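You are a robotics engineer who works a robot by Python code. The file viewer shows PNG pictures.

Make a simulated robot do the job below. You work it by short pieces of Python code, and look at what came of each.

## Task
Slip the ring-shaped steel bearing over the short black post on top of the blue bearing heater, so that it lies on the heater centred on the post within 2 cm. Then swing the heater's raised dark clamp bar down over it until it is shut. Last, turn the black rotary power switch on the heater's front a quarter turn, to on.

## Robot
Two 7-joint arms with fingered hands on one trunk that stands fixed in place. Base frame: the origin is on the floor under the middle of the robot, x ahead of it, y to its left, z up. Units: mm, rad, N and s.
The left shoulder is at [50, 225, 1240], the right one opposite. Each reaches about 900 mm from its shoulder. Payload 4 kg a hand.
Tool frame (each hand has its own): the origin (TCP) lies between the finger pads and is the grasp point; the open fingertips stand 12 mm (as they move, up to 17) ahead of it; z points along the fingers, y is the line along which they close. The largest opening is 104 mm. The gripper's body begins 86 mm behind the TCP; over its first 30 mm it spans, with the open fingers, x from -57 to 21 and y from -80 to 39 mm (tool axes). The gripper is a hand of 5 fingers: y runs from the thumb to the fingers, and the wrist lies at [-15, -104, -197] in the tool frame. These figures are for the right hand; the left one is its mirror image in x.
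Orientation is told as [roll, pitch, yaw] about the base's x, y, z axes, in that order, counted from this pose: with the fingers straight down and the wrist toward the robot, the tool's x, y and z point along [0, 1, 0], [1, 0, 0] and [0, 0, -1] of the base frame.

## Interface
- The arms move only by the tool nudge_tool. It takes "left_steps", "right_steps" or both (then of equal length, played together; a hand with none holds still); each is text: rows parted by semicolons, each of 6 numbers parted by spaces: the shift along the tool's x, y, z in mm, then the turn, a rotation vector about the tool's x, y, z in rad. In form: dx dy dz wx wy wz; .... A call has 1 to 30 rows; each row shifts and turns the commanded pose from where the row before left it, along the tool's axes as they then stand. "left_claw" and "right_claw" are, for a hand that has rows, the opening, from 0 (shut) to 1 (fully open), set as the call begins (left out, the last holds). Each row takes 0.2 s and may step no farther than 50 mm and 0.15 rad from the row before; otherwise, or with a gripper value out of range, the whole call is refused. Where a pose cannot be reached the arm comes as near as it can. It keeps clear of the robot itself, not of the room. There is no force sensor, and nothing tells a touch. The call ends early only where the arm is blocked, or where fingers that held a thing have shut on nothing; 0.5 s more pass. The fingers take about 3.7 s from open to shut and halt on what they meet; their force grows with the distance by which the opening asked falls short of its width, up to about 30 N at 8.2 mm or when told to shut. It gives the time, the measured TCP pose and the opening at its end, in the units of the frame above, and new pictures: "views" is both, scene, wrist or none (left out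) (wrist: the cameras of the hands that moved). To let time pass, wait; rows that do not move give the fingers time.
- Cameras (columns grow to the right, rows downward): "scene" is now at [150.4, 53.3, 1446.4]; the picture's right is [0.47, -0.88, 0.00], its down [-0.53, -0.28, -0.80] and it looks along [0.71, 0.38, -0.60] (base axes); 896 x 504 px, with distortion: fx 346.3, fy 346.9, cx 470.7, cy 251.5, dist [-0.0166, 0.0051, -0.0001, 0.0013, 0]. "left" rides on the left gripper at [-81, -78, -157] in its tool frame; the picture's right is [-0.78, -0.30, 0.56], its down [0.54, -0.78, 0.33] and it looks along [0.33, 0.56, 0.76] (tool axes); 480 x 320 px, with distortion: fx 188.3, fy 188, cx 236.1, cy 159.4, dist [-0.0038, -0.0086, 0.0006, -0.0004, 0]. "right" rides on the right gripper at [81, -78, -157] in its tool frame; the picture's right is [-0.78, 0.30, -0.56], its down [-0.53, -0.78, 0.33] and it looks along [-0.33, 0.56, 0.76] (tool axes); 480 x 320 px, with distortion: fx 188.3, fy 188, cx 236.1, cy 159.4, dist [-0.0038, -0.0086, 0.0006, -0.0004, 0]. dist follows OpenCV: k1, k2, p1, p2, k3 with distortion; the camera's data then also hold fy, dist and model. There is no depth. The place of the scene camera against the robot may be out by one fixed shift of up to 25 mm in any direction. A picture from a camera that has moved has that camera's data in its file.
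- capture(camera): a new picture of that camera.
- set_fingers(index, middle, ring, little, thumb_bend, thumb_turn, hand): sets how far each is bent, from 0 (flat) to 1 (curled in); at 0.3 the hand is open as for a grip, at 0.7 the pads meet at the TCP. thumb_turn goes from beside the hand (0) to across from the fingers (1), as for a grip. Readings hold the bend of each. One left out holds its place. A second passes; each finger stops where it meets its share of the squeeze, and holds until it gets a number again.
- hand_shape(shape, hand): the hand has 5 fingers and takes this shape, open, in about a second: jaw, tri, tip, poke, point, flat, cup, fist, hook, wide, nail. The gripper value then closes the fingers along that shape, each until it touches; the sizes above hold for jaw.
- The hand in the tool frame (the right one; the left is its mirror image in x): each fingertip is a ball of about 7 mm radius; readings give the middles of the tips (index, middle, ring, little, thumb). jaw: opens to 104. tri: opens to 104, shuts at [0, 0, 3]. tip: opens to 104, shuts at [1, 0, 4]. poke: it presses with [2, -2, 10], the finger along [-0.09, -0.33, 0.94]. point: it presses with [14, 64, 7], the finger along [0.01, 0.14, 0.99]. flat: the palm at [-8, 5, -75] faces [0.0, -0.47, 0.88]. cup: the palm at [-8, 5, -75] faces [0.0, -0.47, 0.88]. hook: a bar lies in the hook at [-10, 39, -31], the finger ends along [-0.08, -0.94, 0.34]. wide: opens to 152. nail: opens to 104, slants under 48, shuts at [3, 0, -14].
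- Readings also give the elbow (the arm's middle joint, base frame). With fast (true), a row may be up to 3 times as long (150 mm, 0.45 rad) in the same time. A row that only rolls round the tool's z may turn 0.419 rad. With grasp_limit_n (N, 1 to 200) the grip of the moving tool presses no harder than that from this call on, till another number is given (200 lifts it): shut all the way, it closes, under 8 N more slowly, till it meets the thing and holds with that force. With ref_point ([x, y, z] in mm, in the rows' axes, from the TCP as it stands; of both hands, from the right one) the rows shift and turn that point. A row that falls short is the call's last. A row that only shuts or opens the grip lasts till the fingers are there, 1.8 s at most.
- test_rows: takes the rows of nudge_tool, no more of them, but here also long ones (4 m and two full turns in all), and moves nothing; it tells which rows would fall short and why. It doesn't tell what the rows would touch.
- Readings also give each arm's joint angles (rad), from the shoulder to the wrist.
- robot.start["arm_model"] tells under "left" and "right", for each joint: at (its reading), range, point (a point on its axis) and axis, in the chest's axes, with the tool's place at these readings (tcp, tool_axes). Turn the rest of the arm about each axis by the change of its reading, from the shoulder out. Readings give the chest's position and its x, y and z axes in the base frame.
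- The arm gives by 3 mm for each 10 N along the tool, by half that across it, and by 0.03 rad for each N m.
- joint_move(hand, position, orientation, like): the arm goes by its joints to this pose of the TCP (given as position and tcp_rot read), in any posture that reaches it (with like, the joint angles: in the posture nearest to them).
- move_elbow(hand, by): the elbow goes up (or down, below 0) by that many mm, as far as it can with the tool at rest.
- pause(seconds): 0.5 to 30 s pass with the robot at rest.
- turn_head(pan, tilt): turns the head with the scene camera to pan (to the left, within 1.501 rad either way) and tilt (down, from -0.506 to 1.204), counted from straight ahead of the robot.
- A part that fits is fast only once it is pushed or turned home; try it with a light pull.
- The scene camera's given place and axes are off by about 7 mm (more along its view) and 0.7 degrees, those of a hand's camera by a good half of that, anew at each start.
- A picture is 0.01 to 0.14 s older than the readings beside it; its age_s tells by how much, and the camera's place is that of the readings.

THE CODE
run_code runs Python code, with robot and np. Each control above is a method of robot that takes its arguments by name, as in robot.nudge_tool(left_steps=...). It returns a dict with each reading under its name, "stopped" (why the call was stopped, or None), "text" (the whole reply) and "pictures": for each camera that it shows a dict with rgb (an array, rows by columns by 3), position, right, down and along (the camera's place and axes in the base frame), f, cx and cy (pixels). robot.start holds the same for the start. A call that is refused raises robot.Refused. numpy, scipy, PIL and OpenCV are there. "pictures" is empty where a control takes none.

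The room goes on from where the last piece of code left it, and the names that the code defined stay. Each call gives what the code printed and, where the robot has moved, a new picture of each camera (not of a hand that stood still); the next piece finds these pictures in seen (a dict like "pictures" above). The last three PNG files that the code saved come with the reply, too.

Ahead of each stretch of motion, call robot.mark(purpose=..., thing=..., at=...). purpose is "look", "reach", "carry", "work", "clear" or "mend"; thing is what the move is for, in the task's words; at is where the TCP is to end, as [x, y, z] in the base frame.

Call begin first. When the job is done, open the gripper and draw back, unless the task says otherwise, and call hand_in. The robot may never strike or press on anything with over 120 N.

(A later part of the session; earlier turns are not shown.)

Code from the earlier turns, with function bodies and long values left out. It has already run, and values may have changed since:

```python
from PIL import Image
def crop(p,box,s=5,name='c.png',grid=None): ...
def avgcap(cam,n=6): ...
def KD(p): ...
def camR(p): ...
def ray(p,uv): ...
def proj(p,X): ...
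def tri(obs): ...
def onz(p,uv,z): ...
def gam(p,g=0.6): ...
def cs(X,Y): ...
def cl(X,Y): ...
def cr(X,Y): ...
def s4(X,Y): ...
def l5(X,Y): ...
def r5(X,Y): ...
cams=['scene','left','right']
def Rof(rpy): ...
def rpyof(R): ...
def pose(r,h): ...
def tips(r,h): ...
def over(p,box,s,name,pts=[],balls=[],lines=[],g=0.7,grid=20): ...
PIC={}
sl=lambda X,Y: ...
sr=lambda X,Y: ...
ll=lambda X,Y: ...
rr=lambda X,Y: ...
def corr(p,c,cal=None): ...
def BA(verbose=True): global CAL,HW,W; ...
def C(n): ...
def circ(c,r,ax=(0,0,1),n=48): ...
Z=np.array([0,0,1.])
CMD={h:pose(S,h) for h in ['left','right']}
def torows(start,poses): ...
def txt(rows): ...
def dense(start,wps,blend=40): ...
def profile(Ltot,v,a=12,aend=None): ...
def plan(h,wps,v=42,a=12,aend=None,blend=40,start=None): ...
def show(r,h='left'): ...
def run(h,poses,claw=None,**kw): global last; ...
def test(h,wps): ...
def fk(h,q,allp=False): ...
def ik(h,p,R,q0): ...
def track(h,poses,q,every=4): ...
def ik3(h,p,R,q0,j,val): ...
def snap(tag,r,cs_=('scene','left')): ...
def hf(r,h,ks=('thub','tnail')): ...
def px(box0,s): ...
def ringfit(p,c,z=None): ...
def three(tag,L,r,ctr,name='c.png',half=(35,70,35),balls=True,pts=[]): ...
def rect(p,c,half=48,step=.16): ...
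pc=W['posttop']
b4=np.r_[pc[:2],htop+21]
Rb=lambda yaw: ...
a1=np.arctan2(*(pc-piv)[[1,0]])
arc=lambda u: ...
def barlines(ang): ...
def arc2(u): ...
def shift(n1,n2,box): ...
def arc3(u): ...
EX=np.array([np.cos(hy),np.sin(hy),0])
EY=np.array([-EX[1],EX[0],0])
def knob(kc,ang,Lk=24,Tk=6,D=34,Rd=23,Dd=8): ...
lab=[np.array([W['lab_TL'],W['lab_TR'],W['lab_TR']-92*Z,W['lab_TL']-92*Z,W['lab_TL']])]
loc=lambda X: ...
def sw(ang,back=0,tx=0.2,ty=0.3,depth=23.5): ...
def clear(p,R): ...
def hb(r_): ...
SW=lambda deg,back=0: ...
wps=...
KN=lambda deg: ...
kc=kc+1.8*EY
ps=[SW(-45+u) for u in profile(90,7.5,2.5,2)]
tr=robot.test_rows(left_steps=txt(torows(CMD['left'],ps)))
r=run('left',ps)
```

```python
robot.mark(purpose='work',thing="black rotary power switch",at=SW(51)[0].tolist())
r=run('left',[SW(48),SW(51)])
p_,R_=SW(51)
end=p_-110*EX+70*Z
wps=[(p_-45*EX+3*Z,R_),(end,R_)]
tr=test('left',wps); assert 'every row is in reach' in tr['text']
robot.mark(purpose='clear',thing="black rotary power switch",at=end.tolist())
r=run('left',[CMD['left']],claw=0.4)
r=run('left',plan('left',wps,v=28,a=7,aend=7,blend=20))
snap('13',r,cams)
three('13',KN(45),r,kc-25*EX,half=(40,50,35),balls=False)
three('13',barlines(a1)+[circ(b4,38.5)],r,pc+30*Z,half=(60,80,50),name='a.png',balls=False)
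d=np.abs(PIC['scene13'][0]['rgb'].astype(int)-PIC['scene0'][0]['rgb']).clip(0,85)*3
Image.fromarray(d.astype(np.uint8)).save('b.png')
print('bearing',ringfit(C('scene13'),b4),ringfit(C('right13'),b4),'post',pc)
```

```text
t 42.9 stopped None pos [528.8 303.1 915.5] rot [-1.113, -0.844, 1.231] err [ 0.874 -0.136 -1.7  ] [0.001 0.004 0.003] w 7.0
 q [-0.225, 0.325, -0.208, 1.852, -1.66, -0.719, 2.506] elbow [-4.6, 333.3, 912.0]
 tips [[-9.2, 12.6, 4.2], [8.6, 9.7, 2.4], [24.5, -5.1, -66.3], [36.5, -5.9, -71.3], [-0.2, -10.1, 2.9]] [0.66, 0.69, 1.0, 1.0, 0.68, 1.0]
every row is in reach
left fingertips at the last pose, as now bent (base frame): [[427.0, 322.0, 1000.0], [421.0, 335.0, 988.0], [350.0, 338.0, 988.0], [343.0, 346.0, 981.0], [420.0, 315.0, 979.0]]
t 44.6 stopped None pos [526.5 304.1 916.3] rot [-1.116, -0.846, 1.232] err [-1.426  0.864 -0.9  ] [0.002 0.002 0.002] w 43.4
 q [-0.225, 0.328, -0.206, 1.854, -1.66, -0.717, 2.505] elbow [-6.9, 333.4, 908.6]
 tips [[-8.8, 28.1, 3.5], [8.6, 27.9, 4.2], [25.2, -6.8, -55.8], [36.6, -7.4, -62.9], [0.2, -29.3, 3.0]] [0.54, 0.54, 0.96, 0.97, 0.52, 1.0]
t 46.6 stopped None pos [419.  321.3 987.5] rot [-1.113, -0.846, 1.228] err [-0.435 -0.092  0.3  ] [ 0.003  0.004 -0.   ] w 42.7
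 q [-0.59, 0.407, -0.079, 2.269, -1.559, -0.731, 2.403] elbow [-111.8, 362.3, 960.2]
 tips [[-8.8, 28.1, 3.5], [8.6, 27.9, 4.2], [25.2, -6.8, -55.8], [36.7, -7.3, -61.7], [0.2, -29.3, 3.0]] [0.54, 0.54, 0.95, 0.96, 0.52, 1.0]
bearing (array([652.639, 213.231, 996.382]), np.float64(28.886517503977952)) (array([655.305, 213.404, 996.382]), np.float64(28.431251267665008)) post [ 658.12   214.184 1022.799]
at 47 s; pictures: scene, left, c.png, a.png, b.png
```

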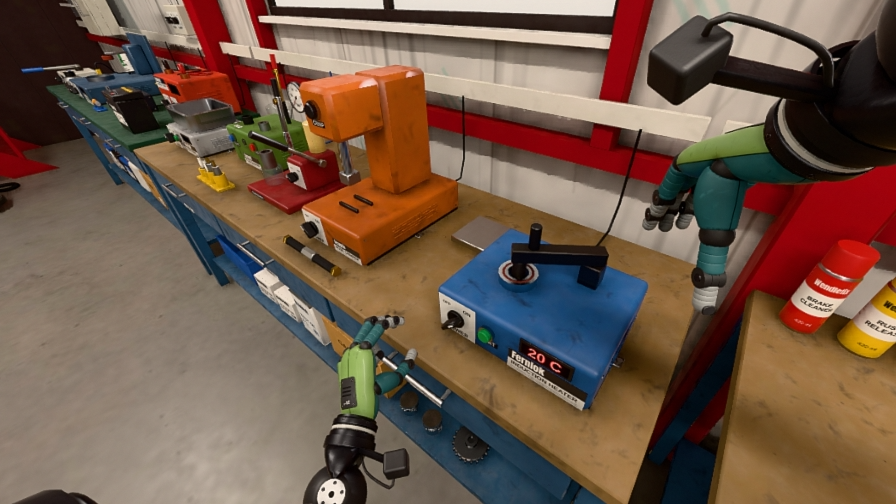

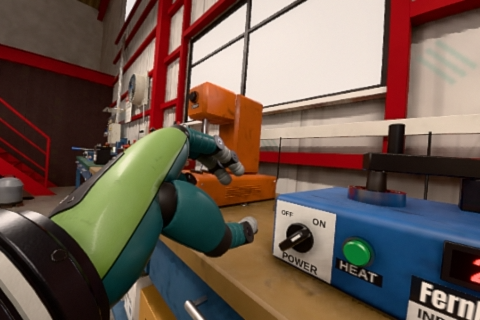

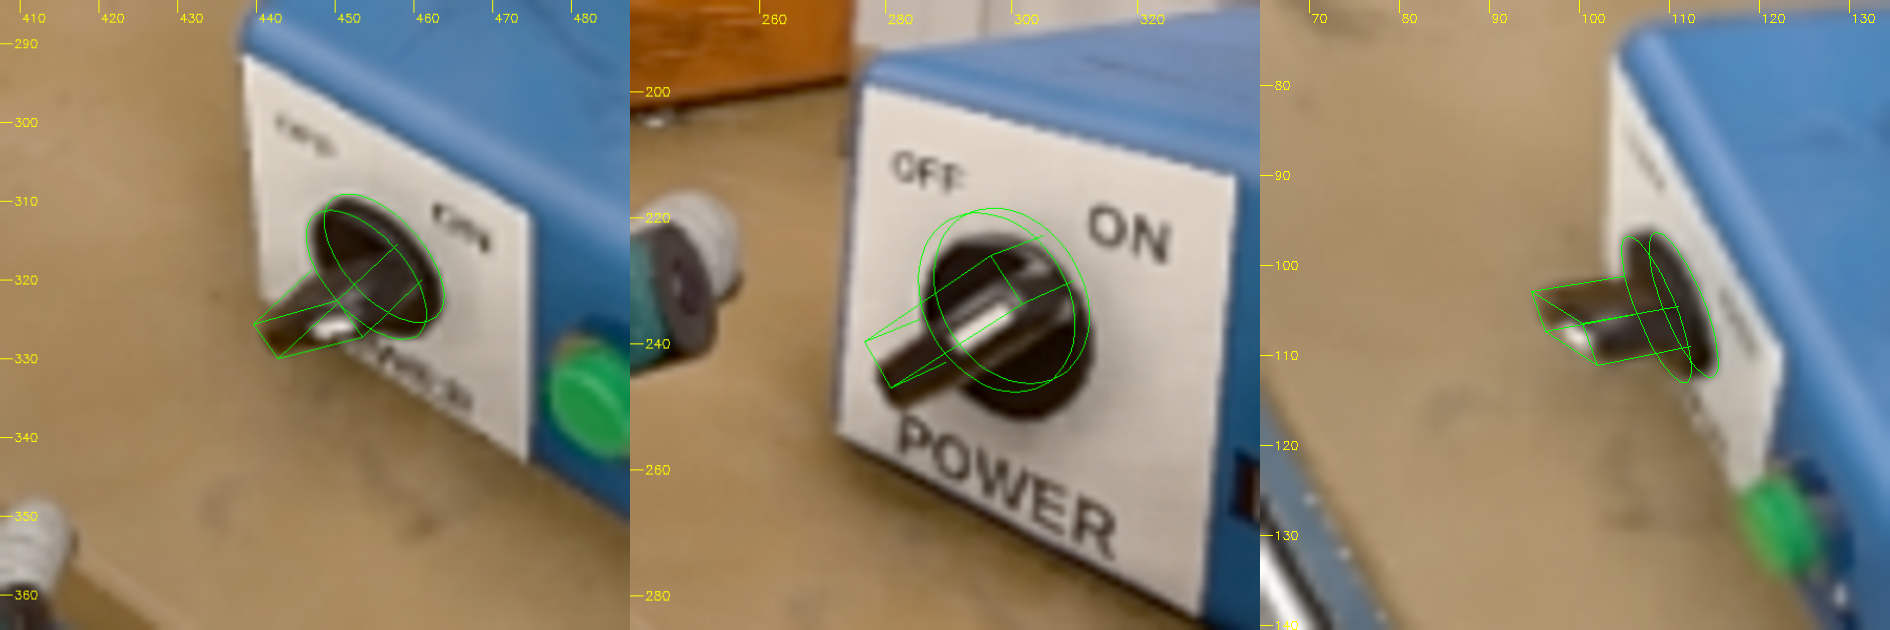

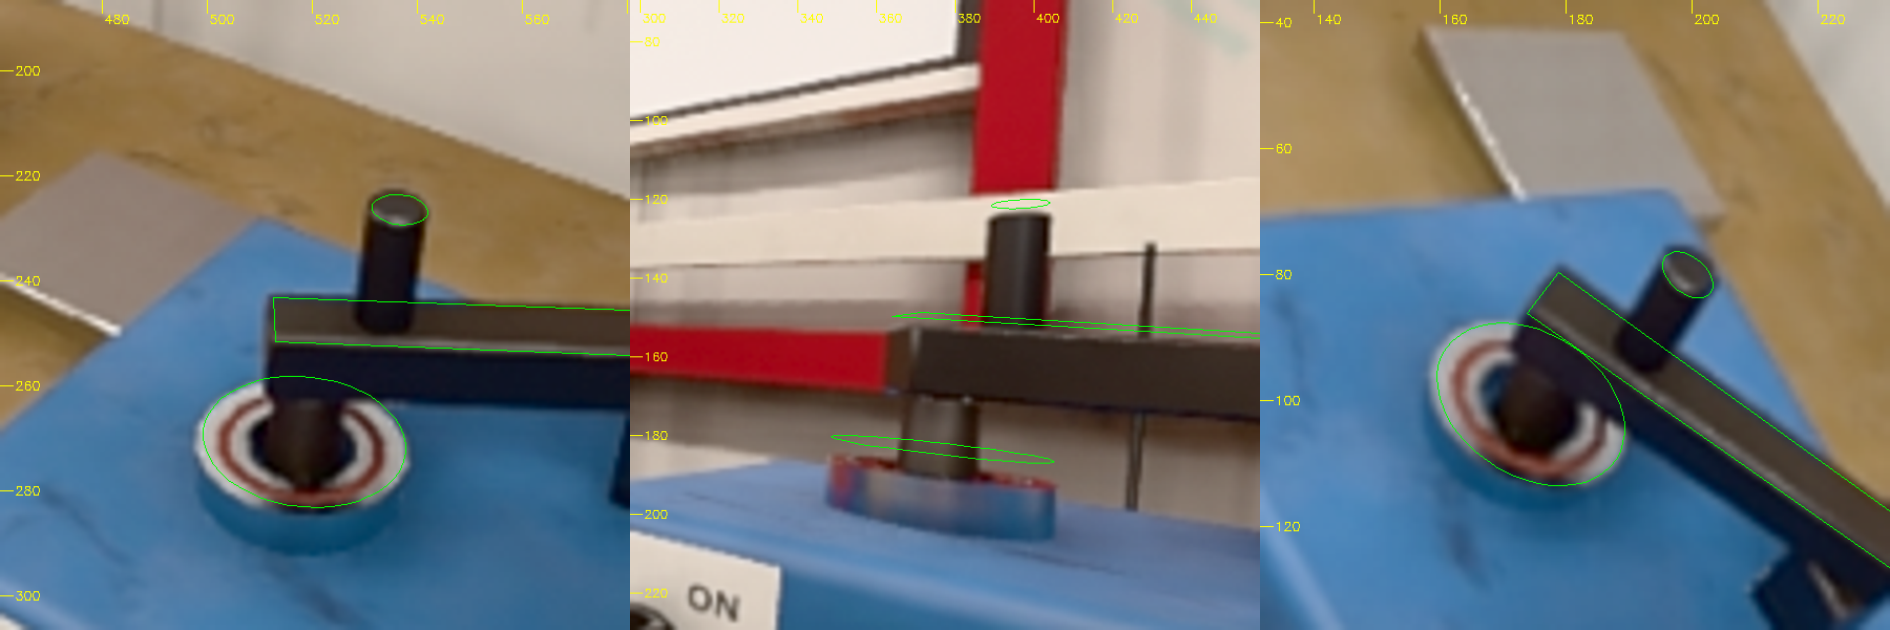

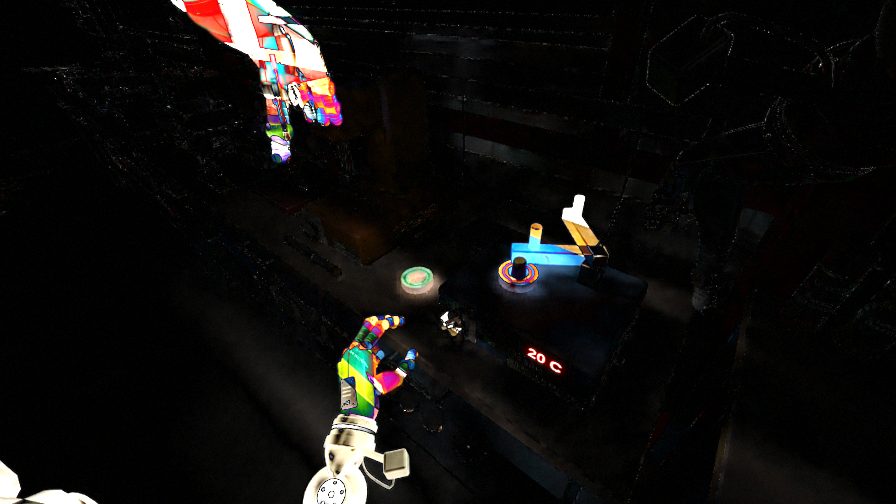

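Request:
hand_in()

```text
Handed in.
```

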